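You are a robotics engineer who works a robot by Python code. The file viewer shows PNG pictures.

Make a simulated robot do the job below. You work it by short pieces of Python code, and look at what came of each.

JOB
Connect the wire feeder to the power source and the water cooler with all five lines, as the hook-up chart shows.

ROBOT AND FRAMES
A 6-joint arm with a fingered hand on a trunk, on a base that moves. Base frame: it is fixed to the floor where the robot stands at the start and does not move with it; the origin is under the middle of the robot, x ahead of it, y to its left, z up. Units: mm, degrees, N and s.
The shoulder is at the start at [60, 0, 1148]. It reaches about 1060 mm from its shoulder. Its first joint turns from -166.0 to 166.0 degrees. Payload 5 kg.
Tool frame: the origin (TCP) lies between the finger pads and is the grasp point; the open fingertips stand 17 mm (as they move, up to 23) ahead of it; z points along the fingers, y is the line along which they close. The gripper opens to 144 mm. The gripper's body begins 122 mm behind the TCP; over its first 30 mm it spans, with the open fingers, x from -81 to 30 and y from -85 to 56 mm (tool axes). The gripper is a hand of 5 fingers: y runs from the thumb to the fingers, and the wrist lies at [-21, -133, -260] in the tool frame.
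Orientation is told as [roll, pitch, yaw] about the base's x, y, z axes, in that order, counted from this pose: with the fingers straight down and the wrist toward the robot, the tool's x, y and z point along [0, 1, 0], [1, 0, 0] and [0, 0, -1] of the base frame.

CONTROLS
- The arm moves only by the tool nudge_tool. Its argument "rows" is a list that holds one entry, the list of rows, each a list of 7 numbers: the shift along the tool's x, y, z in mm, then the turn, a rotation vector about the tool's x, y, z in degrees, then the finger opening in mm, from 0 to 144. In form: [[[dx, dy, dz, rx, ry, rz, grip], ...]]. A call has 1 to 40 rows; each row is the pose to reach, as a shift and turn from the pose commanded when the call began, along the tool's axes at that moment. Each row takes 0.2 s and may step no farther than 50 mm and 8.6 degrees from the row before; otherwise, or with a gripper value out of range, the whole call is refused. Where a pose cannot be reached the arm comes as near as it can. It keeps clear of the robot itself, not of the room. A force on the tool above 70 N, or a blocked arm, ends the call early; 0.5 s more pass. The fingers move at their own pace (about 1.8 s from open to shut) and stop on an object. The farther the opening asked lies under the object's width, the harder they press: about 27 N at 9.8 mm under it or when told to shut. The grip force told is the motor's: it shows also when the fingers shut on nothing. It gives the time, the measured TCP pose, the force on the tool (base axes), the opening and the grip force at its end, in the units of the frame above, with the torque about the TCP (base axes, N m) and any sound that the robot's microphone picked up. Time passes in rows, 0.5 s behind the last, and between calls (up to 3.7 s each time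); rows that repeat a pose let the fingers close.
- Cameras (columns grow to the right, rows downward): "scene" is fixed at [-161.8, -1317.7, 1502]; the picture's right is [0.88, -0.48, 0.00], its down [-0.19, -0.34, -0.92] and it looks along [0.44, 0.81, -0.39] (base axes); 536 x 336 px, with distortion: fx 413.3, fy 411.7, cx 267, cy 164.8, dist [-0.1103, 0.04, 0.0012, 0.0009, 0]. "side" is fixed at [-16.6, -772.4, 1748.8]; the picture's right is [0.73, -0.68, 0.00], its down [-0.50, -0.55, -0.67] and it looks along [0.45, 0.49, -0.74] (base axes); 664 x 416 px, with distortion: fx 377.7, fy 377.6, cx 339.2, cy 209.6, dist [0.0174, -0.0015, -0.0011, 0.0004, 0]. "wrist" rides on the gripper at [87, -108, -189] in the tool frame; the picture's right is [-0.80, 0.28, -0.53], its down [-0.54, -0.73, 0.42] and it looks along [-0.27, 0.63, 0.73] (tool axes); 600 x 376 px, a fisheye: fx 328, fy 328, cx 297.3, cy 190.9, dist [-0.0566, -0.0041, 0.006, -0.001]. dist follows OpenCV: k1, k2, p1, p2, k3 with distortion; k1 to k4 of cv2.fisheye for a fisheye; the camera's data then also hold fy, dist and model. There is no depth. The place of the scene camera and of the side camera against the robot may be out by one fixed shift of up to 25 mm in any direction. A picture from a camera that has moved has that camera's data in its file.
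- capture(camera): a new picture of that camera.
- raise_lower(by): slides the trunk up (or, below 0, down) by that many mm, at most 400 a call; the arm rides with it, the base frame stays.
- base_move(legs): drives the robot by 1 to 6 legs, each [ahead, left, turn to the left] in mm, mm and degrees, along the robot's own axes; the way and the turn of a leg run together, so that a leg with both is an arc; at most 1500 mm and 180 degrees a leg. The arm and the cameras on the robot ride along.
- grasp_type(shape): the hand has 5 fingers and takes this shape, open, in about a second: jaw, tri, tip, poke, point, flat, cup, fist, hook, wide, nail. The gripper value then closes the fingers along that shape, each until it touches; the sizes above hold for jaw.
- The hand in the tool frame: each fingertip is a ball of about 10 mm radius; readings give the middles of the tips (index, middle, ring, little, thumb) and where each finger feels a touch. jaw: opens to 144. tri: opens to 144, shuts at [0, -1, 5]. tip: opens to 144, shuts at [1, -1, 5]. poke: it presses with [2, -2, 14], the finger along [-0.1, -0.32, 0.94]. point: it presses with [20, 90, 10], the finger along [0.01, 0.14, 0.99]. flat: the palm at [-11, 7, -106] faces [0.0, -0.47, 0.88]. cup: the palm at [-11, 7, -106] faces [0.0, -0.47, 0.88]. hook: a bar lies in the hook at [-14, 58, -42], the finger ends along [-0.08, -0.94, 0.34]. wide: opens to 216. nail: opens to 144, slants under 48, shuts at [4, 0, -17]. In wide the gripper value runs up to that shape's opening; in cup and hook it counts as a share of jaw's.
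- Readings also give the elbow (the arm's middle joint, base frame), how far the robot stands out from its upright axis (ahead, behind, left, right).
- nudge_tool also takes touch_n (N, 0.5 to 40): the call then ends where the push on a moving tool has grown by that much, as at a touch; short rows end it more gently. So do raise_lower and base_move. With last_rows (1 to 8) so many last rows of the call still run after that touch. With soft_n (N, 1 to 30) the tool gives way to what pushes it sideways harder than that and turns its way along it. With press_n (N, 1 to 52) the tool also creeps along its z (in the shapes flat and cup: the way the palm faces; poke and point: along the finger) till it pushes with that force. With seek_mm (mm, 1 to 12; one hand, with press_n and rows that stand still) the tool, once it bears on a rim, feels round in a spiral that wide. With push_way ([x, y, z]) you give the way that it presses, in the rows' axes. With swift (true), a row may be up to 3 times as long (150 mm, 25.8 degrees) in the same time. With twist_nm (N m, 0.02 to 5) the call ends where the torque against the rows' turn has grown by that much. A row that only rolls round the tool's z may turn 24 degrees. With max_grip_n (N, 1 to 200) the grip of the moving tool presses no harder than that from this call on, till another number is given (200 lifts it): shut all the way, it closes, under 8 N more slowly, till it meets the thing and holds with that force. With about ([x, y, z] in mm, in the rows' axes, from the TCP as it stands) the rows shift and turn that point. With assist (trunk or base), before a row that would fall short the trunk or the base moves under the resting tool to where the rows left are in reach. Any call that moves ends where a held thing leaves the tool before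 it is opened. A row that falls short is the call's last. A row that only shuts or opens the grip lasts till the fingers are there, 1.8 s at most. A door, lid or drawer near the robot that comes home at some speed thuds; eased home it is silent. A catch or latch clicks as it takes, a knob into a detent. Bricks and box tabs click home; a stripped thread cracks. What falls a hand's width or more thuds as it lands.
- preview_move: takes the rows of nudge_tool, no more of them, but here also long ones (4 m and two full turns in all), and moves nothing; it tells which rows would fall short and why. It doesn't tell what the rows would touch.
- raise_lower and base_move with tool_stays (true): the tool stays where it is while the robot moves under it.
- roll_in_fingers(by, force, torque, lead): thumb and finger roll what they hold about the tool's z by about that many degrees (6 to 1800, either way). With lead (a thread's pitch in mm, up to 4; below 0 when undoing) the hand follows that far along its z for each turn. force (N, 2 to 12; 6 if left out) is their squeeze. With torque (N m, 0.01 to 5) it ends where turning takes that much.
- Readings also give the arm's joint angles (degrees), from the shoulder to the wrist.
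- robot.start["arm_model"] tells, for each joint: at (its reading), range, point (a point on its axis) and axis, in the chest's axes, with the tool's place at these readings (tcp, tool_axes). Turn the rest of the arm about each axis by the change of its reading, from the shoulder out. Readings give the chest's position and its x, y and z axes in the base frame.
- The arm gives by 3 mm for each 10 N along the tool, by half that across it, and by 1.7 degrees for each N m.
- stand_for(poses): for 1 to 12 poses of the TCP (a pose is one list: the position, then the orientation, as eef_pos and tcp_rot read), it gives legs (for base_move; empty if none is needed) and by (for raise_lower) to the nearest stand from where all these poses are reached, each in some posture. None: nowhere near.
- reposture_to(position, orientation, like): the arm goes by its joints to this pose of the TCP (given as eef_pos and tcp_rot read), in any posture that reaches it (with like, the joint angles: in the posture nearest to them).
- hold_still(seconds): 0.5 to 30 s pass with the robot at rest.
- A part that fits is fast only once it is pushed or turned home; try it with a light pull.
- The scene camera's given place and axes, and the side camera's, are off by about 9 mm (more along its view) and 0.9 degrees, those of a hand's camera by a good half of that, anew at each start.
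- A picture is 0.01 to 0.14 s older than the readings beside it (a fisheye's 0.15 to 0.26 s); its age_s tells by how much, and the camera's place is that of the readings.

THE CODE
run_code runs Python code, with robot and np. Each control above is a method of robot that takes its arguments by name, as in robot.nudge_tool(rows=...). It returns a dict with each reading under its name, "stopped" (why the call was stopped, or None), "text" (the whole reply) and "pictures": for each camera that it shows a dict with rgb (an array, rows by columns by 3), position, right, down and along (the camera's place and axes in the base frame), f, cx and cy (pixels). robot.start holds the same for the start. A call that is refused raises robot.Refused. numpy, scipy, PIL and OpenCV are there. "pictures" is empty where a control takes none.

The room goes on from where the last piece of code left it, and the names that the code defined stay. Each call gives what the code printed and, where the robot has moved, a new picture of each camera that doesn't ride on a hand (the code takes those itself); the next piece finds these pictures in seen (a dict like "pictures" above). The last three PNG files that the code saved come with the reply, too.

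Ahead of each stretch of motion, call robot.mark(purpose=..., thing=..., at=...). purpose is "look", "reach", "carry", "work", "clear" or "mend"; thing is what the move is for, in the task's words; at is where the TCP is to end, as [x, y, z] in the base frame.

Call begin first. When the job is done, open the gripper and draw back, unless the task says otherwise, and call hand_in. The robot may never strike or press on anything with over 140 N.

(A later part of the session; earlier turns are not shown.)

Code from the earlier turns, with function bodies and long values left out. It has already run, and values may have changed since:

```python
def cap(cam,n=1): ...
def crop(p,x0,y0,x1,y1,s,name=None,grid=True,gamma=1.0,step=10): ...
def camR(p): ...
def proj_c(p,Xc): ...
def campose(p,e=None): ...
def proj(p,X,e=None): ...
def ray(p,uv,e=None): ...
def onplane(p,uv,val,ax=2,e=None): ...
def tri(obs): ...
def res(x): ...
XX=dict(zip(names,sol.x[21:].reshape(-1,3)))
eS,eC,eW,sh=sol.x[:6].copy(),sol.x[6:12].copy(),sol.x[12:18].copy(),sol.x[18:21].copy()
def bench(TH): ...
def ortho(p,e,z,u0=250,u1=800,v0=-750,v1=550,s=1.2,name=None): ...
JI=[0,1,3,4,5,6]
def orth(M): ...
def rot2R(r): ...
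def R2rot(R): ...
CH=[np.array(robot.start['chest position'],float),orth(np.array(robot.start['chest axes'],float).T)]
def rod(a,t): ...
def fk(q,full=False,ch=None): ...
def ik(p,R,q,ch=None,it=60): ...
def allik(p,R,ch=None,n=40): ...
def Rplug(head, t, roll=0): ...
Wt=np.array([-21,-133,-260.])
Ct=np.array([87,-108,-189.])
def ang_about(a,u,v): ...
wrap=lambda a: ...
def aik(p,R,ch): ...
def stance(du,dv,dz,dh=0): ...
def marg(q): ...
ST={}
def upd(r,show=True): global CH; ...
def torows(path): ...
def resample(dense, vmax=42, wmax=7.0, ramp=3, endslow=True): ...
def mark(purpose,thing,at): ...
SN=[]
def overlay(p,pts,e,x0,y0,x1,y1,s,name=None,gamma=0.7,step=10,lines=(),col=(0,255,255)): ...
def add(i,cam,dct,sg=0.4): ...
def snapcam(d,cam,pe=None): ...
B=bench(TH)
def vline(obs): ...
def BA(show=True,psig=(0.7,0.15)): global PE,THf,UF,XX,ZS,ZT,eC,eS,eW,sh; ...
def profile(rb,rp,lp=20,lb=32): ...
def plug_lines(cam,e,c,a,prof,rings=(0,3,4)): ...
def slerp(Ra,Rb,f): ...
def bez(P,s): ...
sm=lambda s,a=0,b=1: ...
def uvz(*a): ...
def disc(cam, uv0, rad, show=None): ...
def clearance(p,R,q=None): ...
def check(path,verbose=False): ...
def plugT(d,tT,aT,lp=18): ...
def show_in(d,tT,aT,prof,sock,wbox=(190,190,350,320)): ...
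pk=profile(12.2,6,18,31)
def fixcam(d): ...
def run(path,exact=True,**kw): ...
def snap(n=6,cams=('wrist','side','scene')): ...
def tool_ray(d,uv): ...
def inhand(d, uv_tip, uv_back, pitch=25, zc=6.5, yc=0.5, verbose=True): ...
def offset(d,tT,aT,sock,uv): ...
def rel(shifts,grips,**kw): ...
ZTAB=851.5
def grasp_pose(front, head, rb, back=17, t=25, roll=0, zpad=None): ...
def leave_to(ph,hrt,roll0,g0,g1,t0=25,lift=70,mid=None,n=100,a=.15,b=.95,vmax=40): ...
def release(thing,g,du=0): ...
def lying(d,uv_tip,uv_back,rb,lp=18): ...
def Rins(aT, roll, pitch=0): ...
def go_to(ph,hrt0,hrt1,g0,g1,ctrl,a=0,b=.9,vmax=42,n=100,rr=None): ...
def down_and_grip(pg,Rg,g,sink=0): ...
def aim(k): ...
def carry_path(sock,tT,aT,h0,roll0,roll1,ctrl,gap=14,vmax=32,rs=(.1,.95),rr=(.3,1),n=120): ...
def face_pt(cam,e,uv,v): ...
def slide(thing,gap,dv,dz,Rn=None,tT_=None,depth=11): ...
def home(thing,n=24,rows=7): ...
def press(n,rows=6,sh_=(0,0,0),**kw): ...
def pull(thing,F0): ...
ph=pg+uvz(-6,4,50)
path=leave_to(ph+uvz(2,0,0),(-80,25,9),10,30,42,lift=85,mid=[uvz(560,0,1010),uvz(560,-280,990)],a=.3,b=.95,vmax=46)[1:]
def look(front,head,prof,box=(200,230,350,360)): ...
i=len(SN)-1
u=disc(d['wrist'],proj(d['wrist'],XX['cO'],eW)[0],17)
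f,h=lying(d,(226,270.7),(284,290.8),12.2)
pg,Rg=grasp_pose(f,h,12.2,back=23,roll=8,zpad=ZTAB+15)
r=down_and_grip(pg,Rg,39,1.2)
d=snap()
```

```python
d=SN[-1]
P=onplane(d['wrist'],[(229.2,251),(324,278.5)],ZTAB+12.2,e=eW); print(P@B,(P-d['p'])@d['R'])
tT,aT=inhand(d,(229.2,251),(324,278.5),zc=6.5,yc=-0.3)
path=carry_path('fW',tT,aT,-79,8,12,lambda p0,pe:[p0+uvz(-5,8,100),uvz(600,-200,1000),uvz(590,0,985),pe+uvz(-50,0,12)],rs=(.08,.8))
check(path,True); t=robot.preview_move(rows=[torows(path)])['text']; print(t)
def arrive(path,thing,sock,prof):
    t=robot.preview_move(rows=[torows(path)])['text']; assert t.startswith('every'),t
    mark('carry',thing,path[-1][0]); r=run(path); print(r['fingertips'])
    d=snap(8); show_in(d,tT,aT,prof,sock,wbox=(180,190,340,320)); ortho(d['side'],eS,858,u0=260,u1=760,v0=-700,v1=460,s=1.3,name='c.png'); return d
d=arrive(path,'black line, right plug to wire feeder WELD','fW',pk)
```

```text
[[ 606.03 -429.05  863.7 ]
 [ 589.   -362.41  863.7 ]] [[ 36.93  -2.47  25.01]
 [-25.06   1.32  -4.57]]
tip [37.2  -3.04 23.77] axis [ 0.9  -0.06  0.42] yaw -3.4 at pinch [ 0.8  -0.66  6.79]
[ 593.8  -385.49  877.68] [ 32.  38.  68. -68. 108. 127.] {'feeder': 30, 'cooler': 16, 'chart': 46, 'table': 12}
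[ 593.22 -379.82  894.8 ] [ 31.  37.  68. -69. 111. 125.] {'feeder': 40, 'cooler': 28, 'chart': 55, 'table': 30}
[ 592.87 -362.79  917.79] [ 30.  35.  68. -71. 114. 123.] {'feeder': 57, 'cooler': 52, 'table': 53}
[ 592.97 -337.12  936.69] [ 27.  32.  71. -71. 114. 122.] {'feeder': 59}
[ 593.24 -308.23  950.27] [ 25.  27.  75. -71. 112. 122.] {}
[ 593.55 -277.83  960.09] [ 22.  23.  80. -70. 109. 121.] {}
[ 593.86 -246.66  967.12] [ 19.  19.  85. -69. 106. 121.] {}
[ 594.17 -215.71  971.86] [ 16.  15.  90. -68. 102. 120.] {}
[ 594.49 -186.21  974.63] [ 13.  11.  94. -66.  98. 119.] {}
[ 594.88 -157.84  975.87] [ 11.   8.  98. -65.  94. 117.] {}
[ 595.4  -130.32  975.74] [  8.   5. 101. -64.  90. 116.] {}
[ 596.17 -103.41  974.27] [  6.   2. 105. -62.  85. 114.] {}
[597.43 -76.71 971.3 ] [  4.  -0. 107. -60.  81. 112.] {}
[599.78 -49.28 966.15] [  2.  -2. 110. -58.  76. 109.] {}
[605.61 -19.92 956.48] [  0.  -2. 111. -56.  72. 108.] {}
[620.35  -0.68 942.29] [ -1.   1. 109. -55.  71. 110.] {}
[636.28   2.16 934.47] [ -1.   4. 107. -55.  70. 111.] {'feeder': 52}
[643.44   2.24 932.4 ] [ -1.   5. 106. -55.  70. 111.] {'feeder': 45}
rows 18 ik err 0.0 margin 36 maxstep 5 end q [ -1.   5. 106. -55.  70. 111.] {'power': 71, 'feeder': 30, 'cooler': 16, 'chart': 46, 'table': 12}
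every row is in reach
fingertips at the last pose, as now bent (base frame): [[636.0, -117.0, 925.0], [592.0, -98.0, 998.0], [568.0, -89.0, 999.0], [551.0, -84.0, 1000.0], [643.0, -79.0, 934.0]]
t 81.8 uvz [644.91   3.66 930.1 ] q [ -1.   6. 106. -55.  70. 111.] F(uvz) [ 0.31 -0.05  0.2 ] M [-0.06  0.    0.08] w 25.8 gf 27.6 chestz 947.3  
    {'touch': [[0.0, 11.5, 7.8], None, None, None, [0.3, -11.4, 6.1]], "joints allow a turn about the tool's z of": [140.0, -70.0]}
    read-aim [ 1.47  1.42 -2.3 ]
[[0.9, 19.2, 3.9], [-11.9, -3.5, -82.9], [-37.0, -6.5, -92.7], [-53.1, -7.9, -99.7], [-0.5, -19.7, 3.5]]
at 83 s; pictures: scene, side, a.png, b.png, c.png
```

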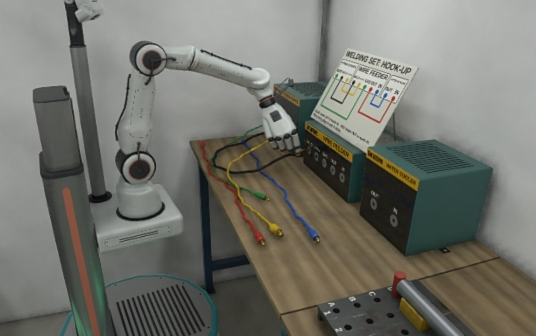

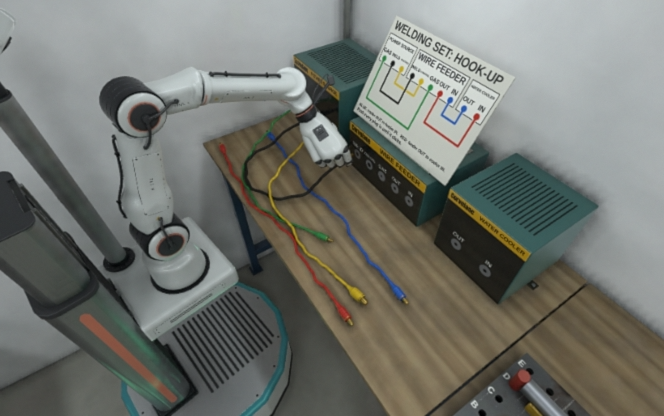

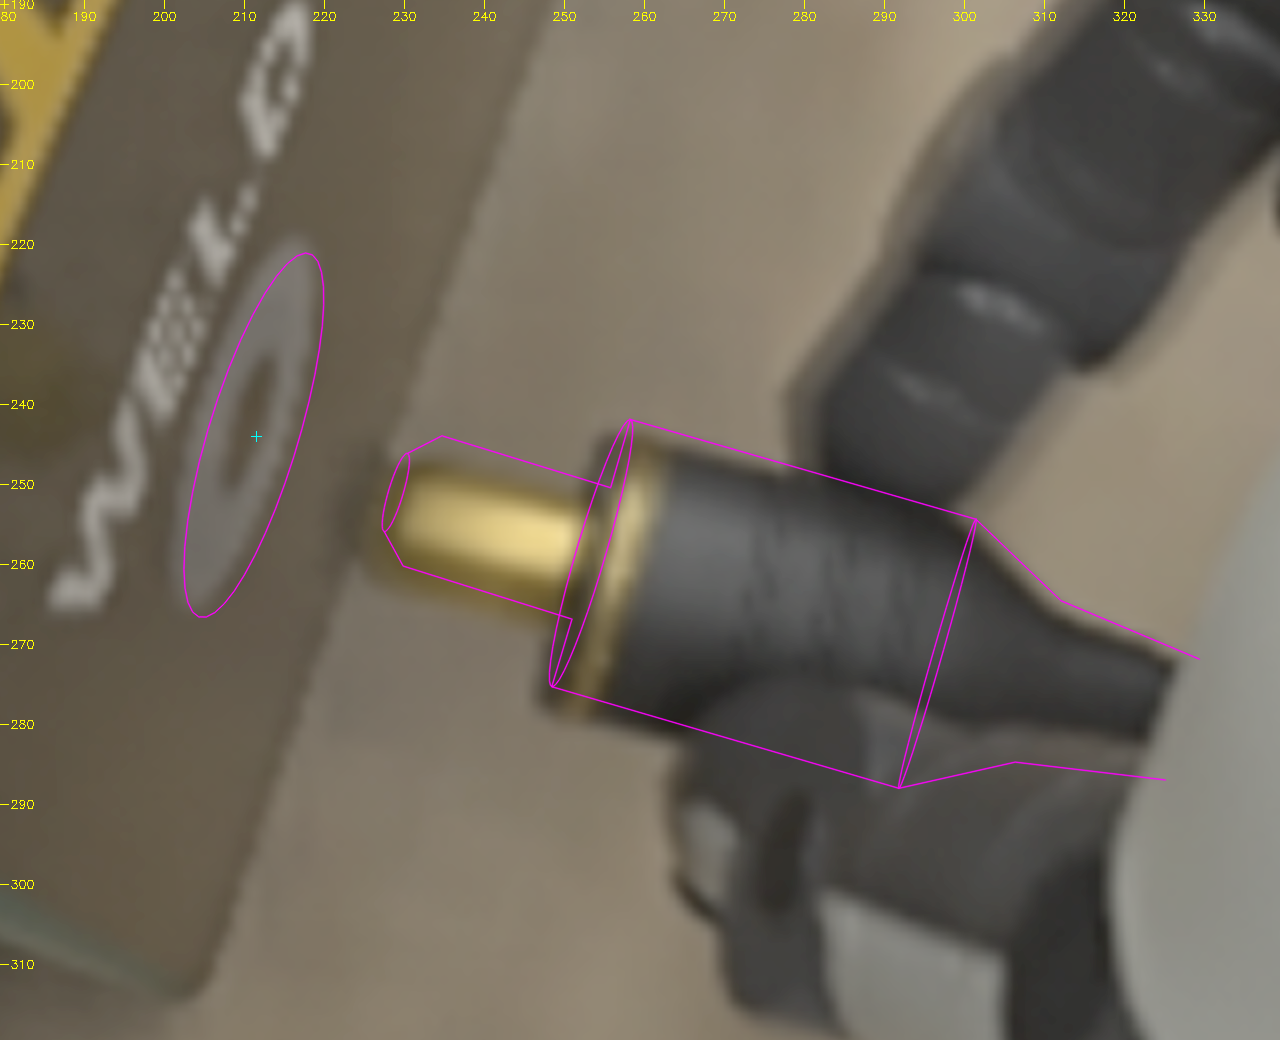

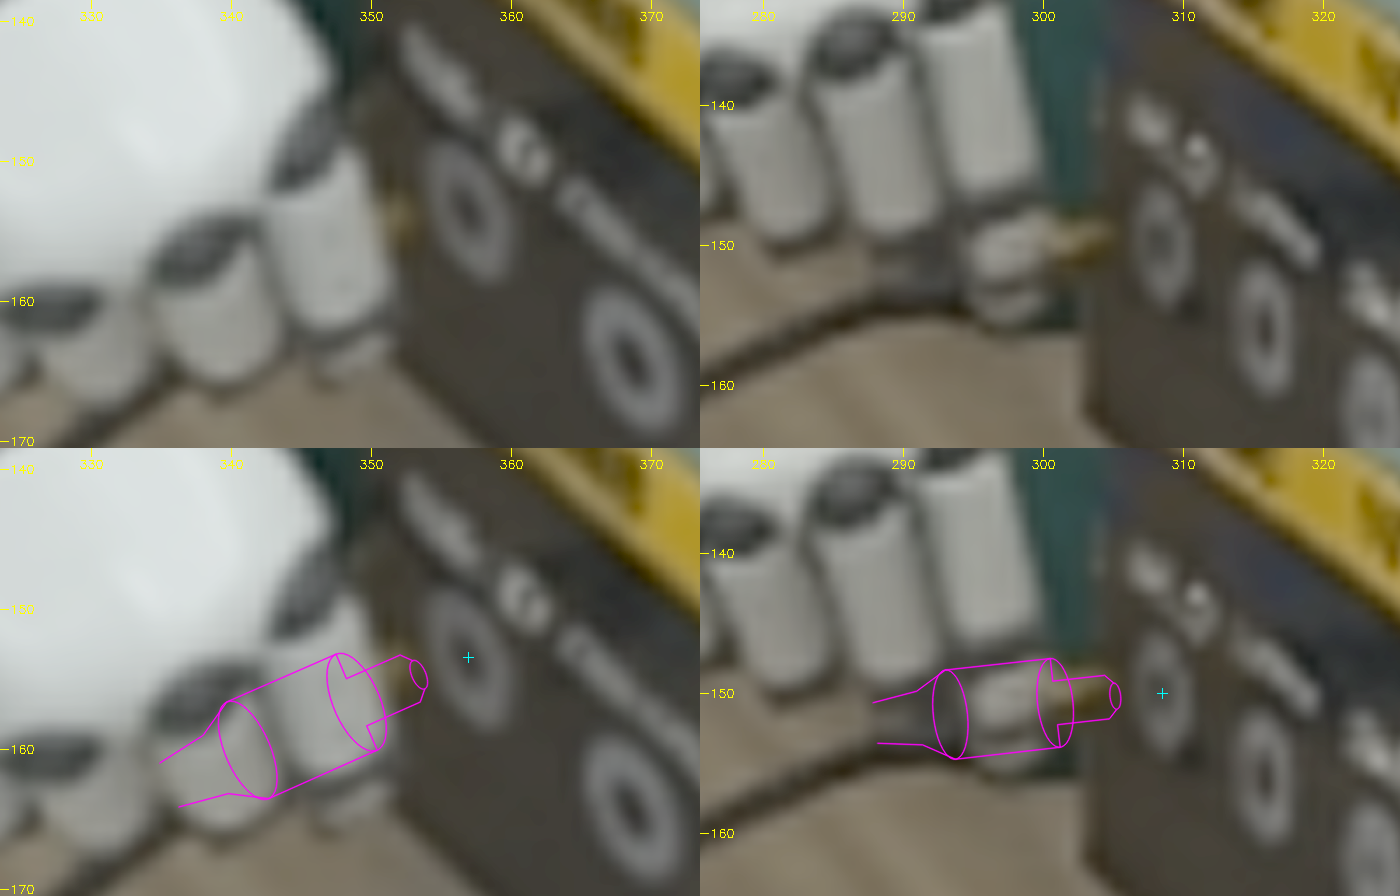

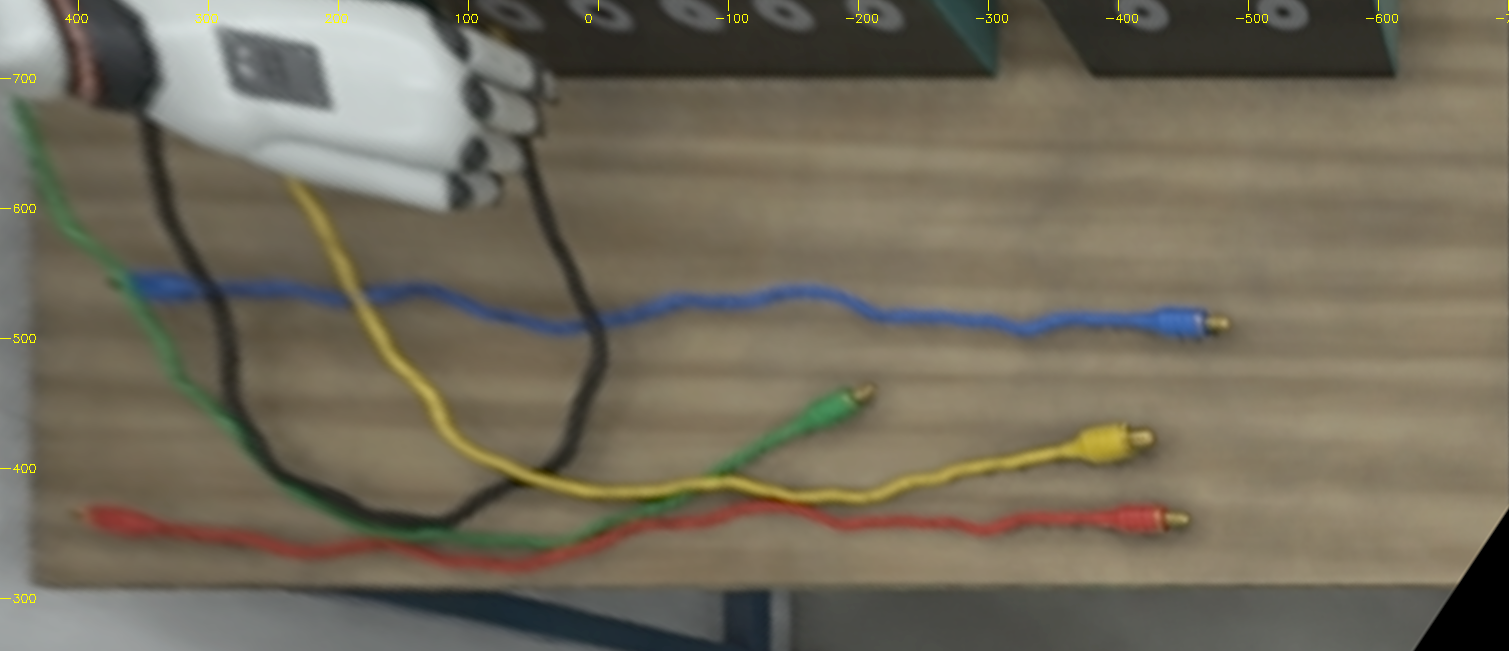

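```python
d=snap(8); show_in(d,tT,aT,pk,'fW',wbox=(180,190,340,320)); print(d['p']@B)
```

```text
[644.     3.31 931.51]
at 83 s; pictures: a.png, b.png
```

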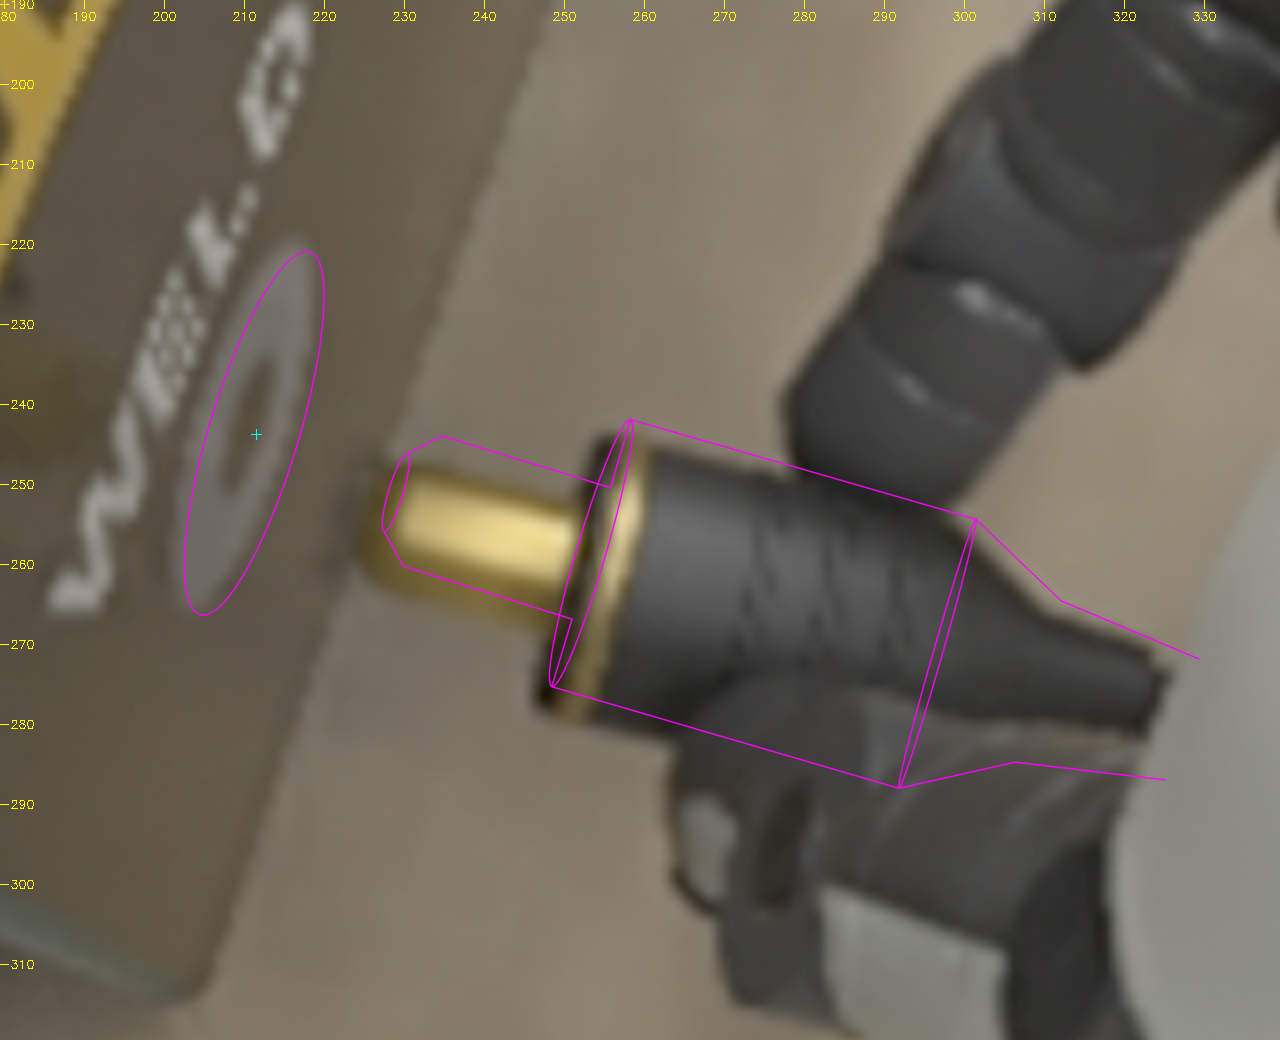

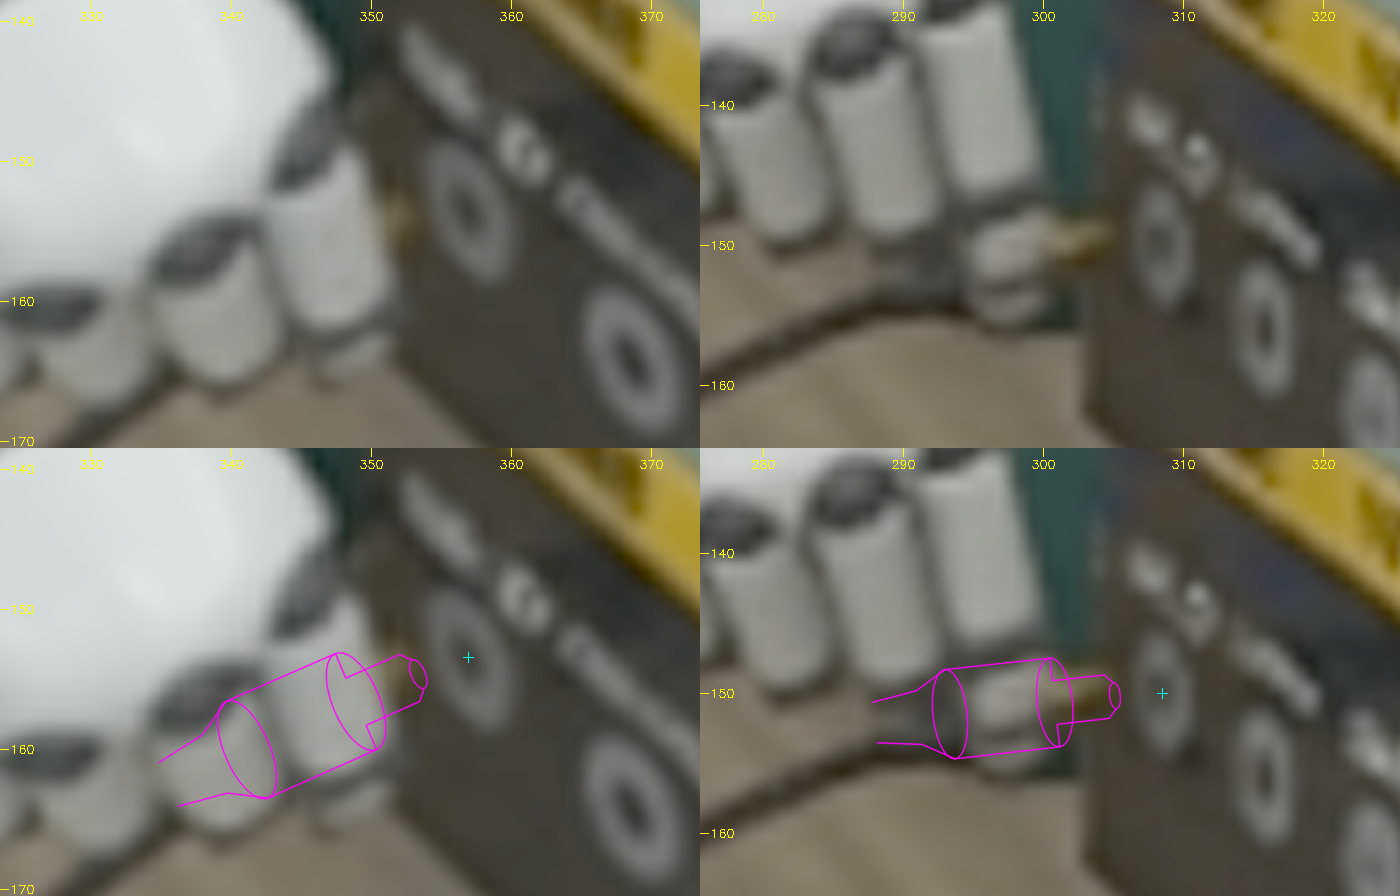

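```python
tT,aT=inhand(d,(225,253.8),(322,276.3),zc=8,yc=0)
S=offset(d,tT,aT,'fW',(210.4,242.3))
o=(S-(d['p']+d['R']@tT))@B
print(face_pt(d['scene'],eC,(303.5,149.8),7.5),face_pt(d['scene'],eC,(308.5,150.1),3.5))
ok=slide('black line, right plug into wire feeder WELD',o[0],o[1],np.clip(o[2],-1,1),Rins(aT,12),tT,depth=12)
d=snap(); crop(d['wrist'],190,200,340,310,8,'a.png',gamma=0.6); print(ST['r']['fingertips'])
```

```text
tip [38.49 -5.52 25.9 ] axis [ 0.9  -0.12  0.42] yaw -7.0 at pinch [ 0.8  -0.42  8.32]
socket seen [702.6    3.24 926.  ] model [701.54   3.88 925.43] tip [690.05   7.64 924.95] axis [1.   0.06 0.01] sock-tip [12.55 -4.39  1.05]
[682.01   7.5  927.2 ] [701.32   3.5  925.32]
t 83.9 uvz [644.78   3.84 933.4 ] q [ -1.   6. 105. -55.  71. 111.] F(uvz) [-0.03  0.2   0.5 ] M [0.02 0.   0.01] w 4.7 gf 0.1 chestz 947.2 STOP stopped in row 2: the held thing left the tool; the commanded pose is now the measured one
    {"joints allow a turn about the tool's z of": [140.0, -70.0], 'stopped in row 2': 'the held thing left the tool; the commanded pose is now the measured one'}
    read-aim [-23.66   1.99   0.38]
    depth -11.7 NOT IN
[[1.1, 14.8, 5.6], [-13.6, -5.7, -67.1], [-35.3, -9.7, -78.8], [-51.3, -12.1, -87.5], [0.9, -13.4, 4.9]]
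at 84 s; pictures: scene, side, a.png
```

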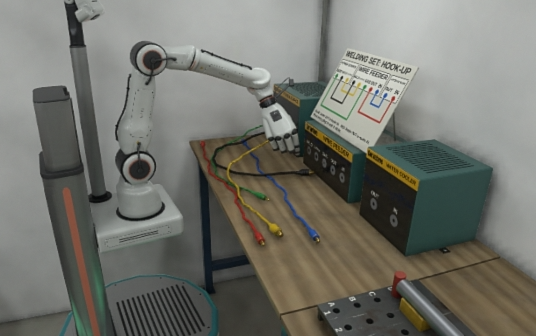

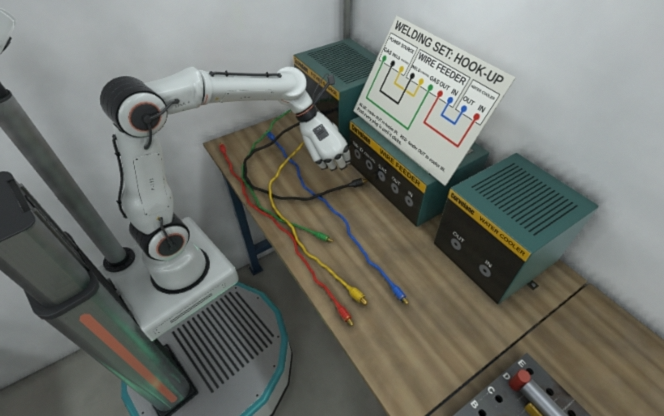

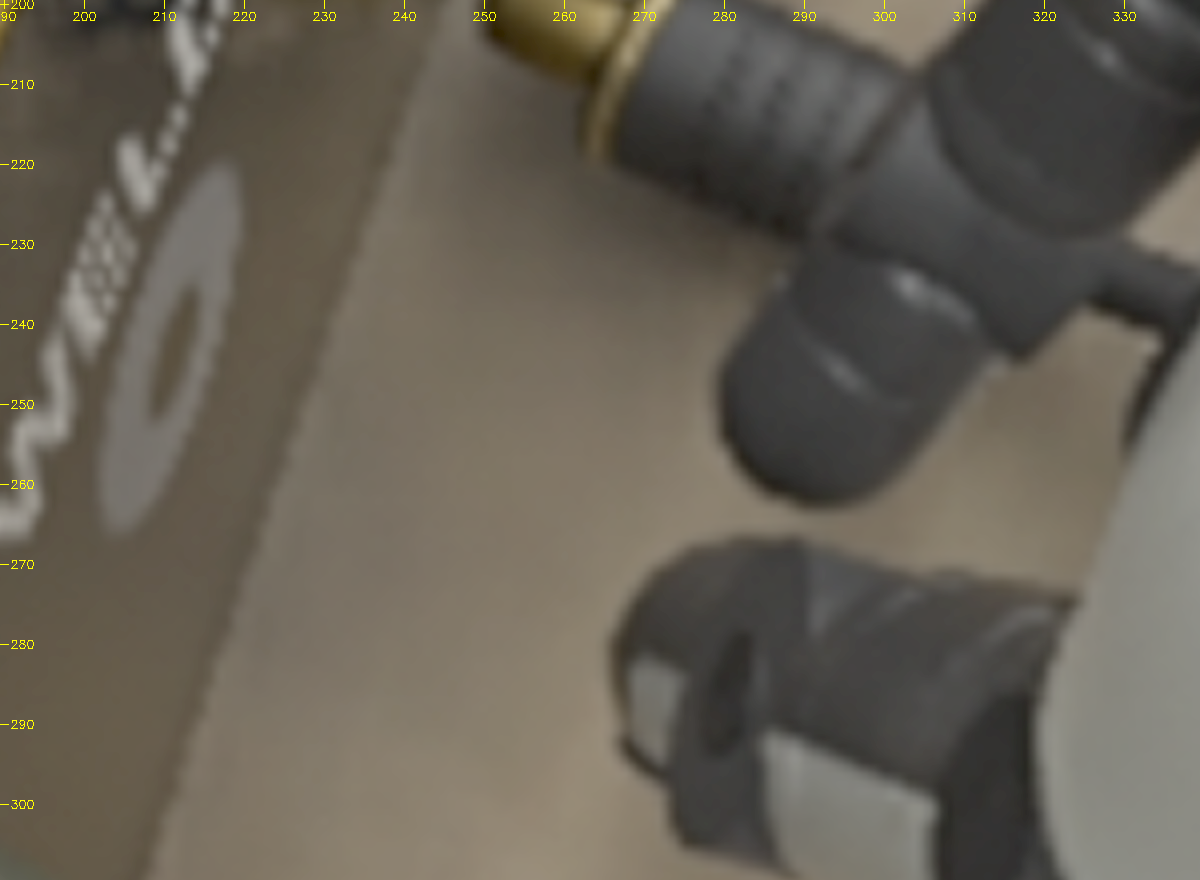

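```python
d=snap(8); crop(d['wrist'],0,0,600,376,2,'b.png',gamma=0.7,step=50); crop(d['wrist'],225,170,355,260,9,'a.png',gamma=0.6)
ortho(d['side'],eS,862,u0=290,u1=730,v0=-330,v1=130,s=2.8,name='c.png'); print(d['p']@B,R2rot(d['R']))
```

```text
[644.67   3.67 932.42] [  24.1   11.8 -102.8]
at 84 s; pictures: b.png, a.png, c.png
```

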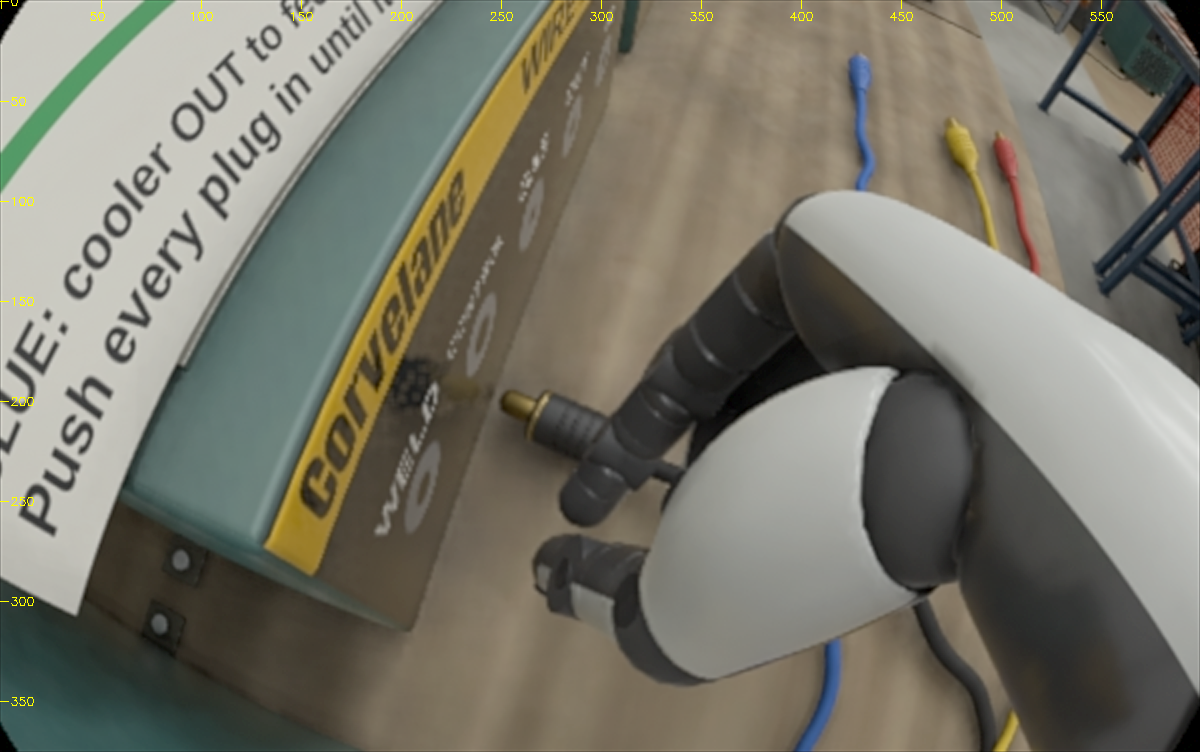

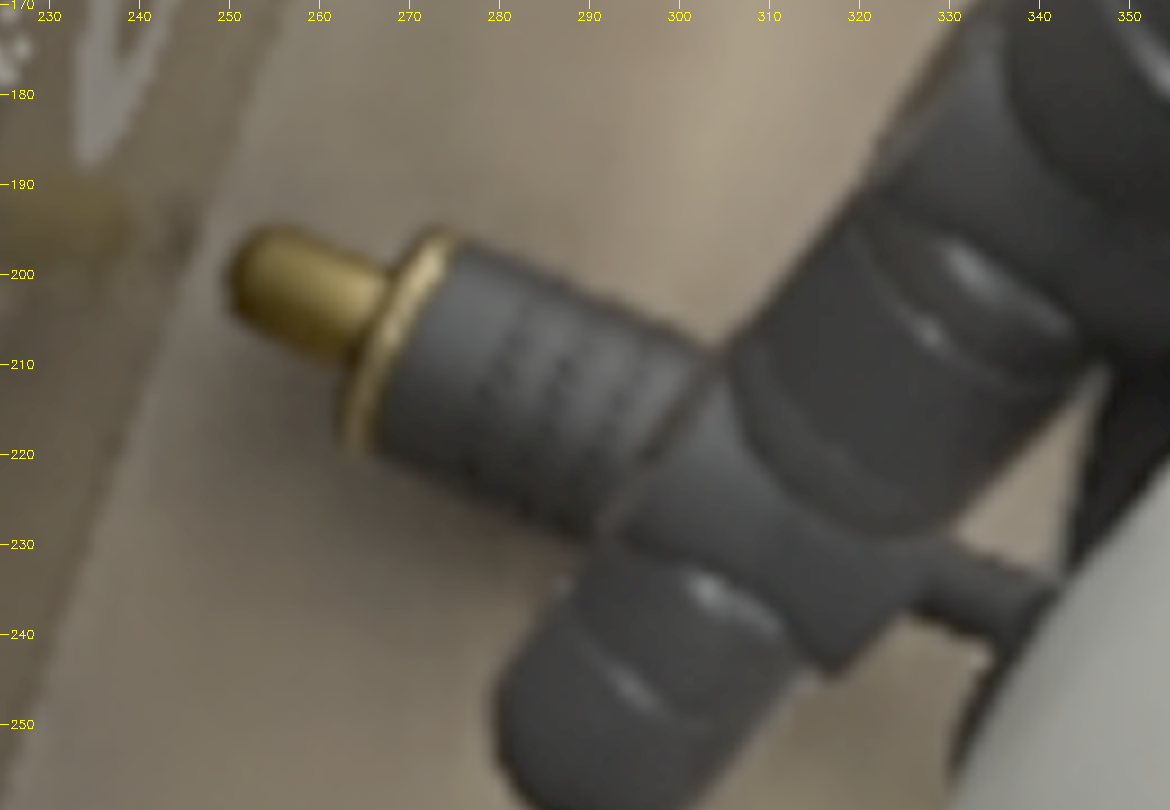

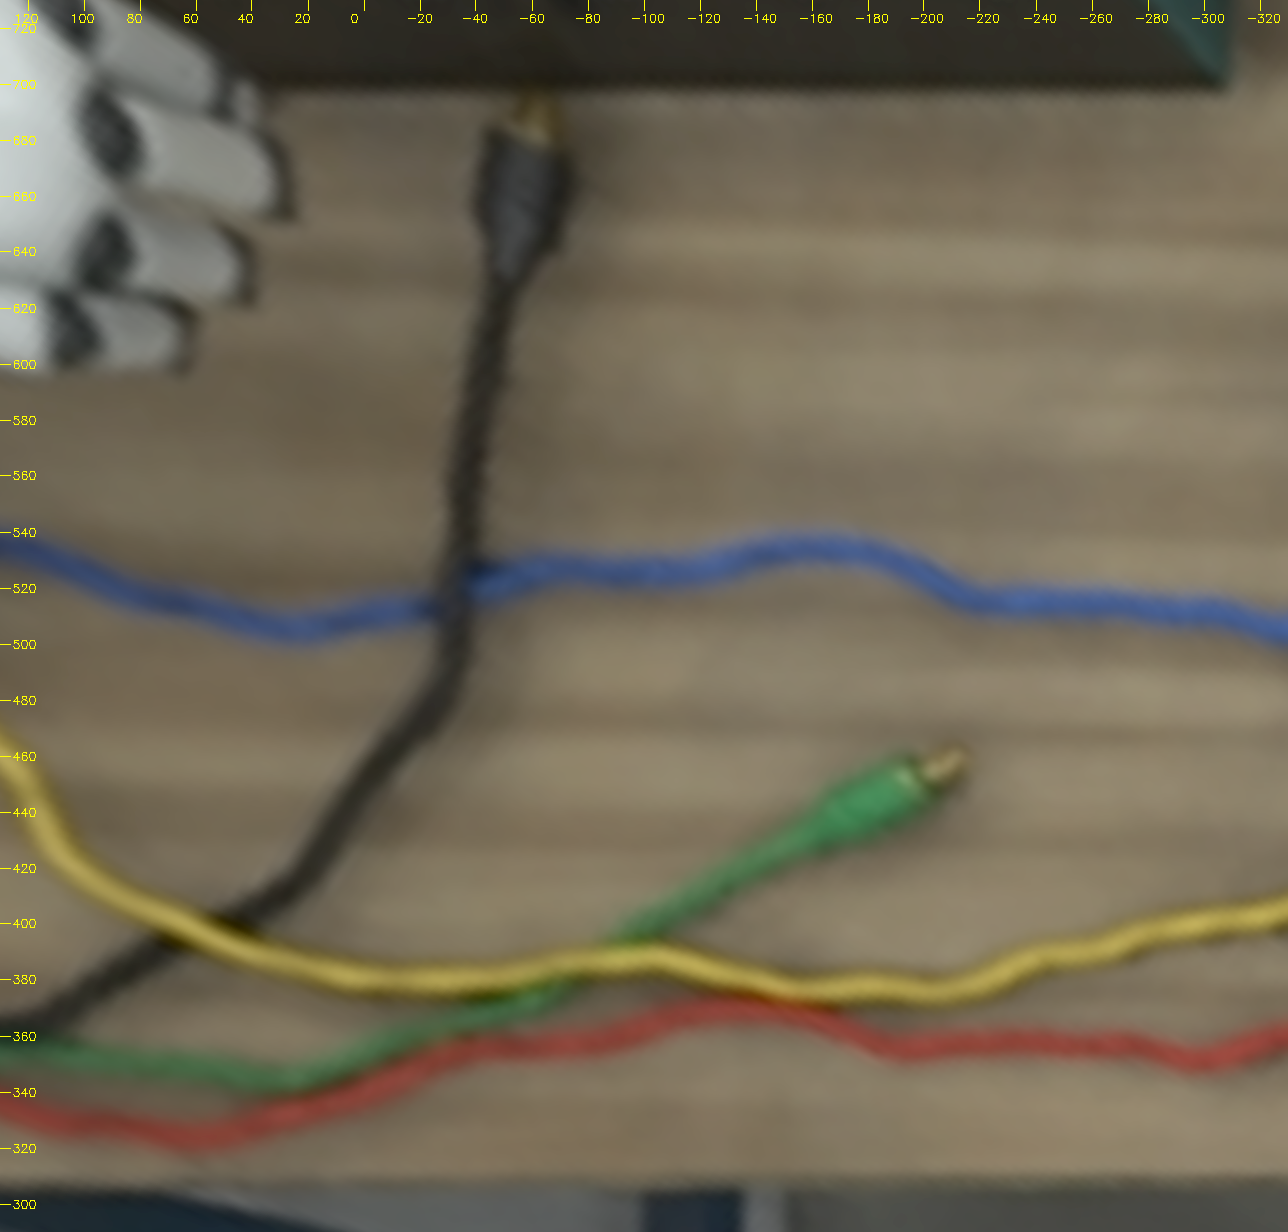

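```python
f,h=lying(d,(250.2,198.6),(335,236.5),12.2)
mark('mend','black line, right plug: pick up again',uvz(660,-58,870))
r=upd(robot.grasp_type(shape='nail')); ST['P']=0.5; print(r['fingertips'])
pg,Rg=grasp_pose(f,h,12.2,back=20,roll=0,zpad=ZTAB+12)
ph=pg+uvz(-2,0,45)
path=go_to(ph,(0,25,12),(h,25,0),144,40,[ST['p']+uvz(0,-35,0)],vmax=16); path=[(p,R,40) for p,R,g in path]+[(ph,path[-1][1],40)]; check(path)
r=run(path); print(r['fingertips'])
d=look(f,h,pk,box=(200,200,350,350))
```

```text
front [680.34 -62.06 863.7 ] head -8.9
t 84.8 uvz [644.9    3.75 933.7 ] q [ -1.   6. 105. -55.  71. 111.] F(uvz) [0.63 0.51 0.4 ] M [-0.    0.01 -0.01] w 131.8 gf 0.1 chestz 947.3  
[[0.4, 76.1, 5.7], [-13.6, -5.7, -67.1], [-35.3, -9.7, -78.8], [-51.3, -12.1, -87.5], [1.7, -76.7, 4.6]]
rows 8 ik err 0.0 margin 41 maxstep 6 end q [ -0.  12. 104. -70.  76. 118.] {'power': 49, 'feeder': 30, 'chart': 71, 'table': 47}
t 87.0 uvz [656.53 -58.69 910.6 ] q [ -0.  12. 105. -70.  75. 119.] F(uvz) [0.28 0.15 0.6 ] M [-0.    0.01  0.01] w 40.2 gf 0.1 chestz 947.2  
    {"joints allow a turn about the tool's z of": [120.0, -80.0]}
    read-aim [-0.05 -0.04 -2.25]
[[1.8, 29.6, -15.8], [-13.6, -5.7, -67.1], [-35.3, -9.7, -78.8], [-51.3, -12.1, -87.5], [1.1, -31.6, -18.1]]
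at 87 s; pictures: scene, side, b.png, a.png
```

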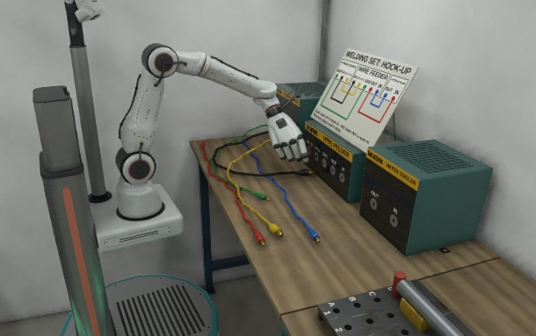

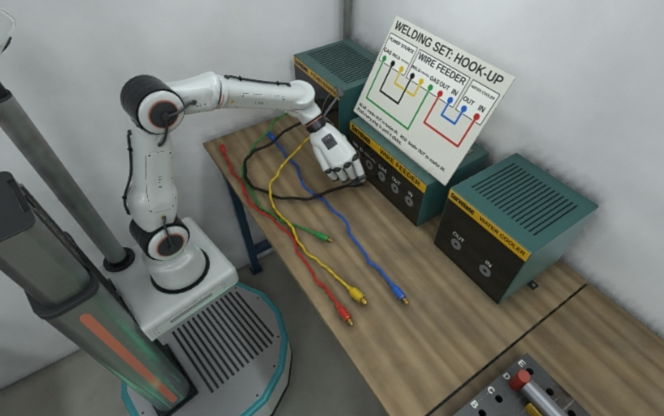

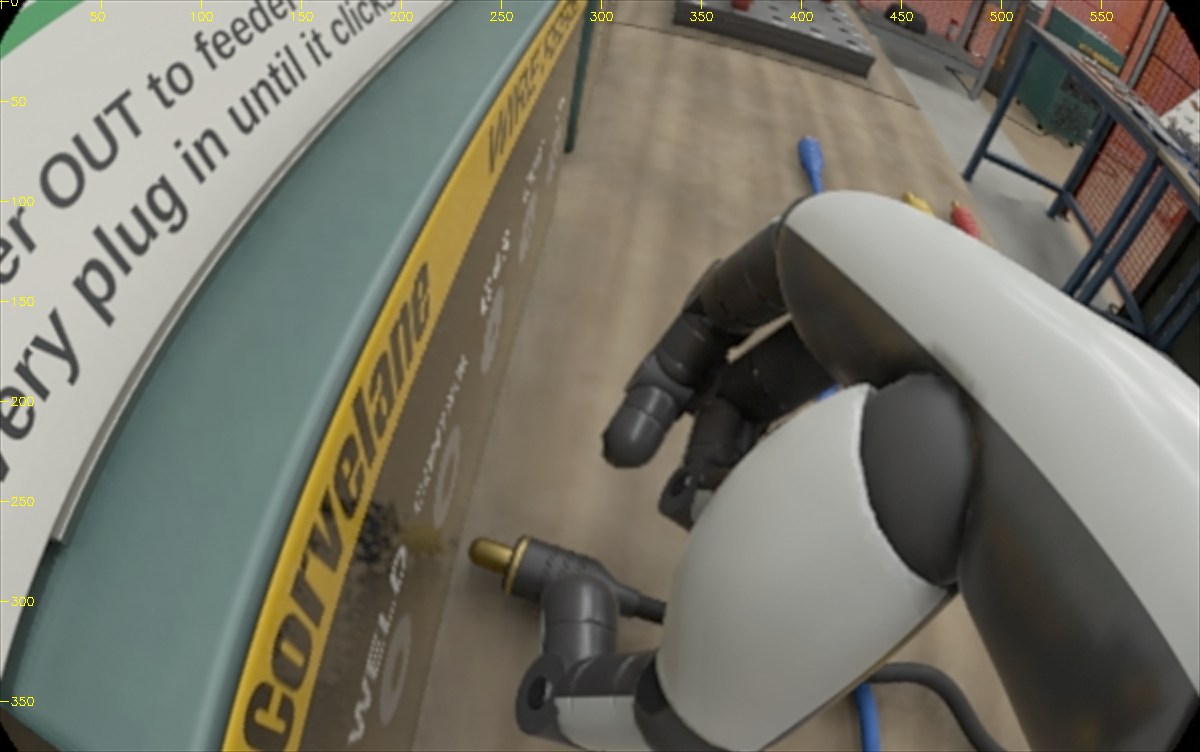

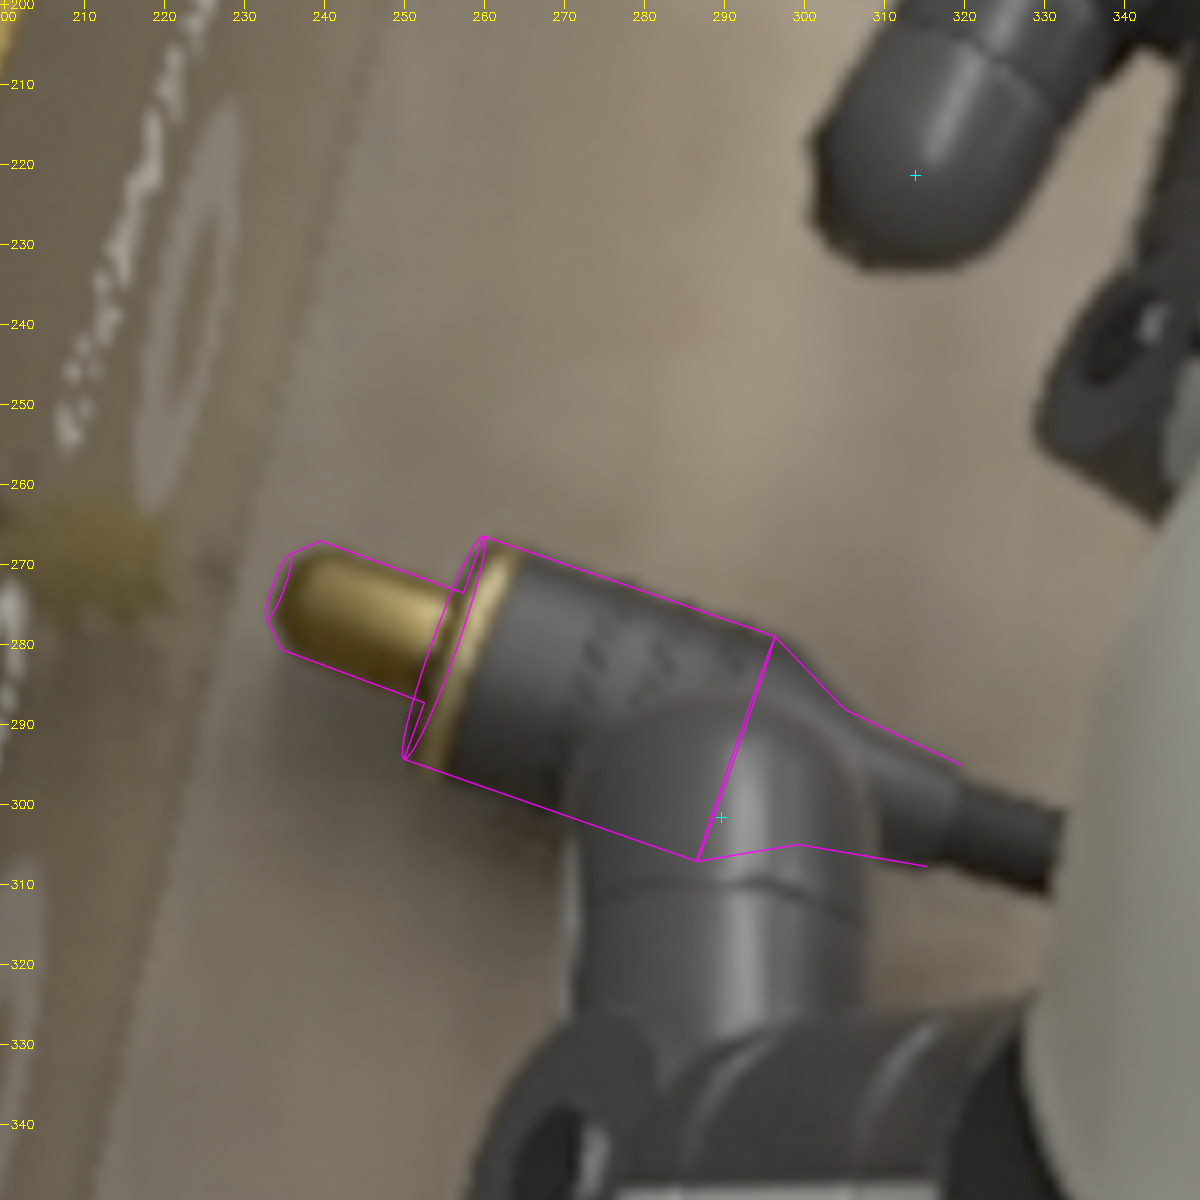

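```python
PZ=np.array([2.0,-0.8,-17.0])
f,h=lying(d,(234,273.5),(318.5,303),12.2)
pg,Rg=grasp_pose(f,h,12.2,back=20,roll=0,zpad=ZTAB+13)
p0,Ra=ST['p'].copy(),ST['R'].copy(); print(p0@B,pg@B,clearance(pg,Rg))
dense=[(bez([p0,pg+[0,0,30],pg],s),slerp(Ra,Rg,sm(s,0,.7)),38) for s in np.linspace(0,1,40)]
r=run(resample(dense,vmax=24))
def stand(g,n=3,rows=2):
    p0=ST['p'].copy(); way=(ST['R'].T@np.array([0,0,-1.])).round(4).tolist()
    r=upd(robot.nudge_tool(rows=[[[0,0,0,0,0,0,g]]*rows],press_n=n,push_way=way)); ST['P']=0.5
    print('    moved',(ST['p']-p0)@B,'tips z over bench',(ST['p']+np.array(r['fingertips'])@ST['R'].T)[[0,4],2]-ZTAB,r['fingertips'][0],r['fingertips'][4]); return r
r=stand(38)
d=snap(); overlay(d['wrist'],d['p']+d['tips']@d['R'].T,eW,220,180,370,330,8,'a.png',gamma=0.6)
```

```text
front [680.48 -61.33 863.7 ] head -9.2
[656.41 -58.92 911.38] [665.92 -59.78 848.25] {'power': np.float64(46.42477718752764), 'feeder': np.float64(10.750219497371006), 'cooler': np.float64(259.40565210107826), 'wall': np.float64(292.88540843116743), 'fixture': np.float64(588.3835674439772), 'chart': np.float64(32.53775948512994), 'table': np.float64(-17.377700051251054)}
t 88.6 uvz [666.23 -58.54 847.7 ] q [ -0.  17. 107. -71.  70. 127.] F(uvz) [-0.   -0.61 -1.  ] M [ 0.04  0.03 -0.03] w 37.8 gf 0.0 chestz 947.3  
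    {"joints allow a turn about the tool's z of": [120.0, -80.0]}
    read-aim [ 0.31  1.25 -0.55]
t 89.2 uvz [665.71 -59.73 845.6 ] q [ -0.  18. 107. -71.  69. 128.] F(uvz) [-0.58 -0.19  1.2 ] M [0.03 0.02 0.01] w 37.8 gf 0.0 chestz 947.3  
    {'mean force': [-0.39, -0.06, 0.64], 'touch': [None, [-14.1, 0.6, -34.3], None, None, None], "joints allow a turn about the tool's z of": [120.0, -80.0]}
    moved [-0.34 -0.51 -2.4 ] tips z over bench [10.48 11.01] [3.5, 30.0, -16.5] [1.5, -30.1, -17.9]
at 89 s; pictures: scene, side, a.png
```

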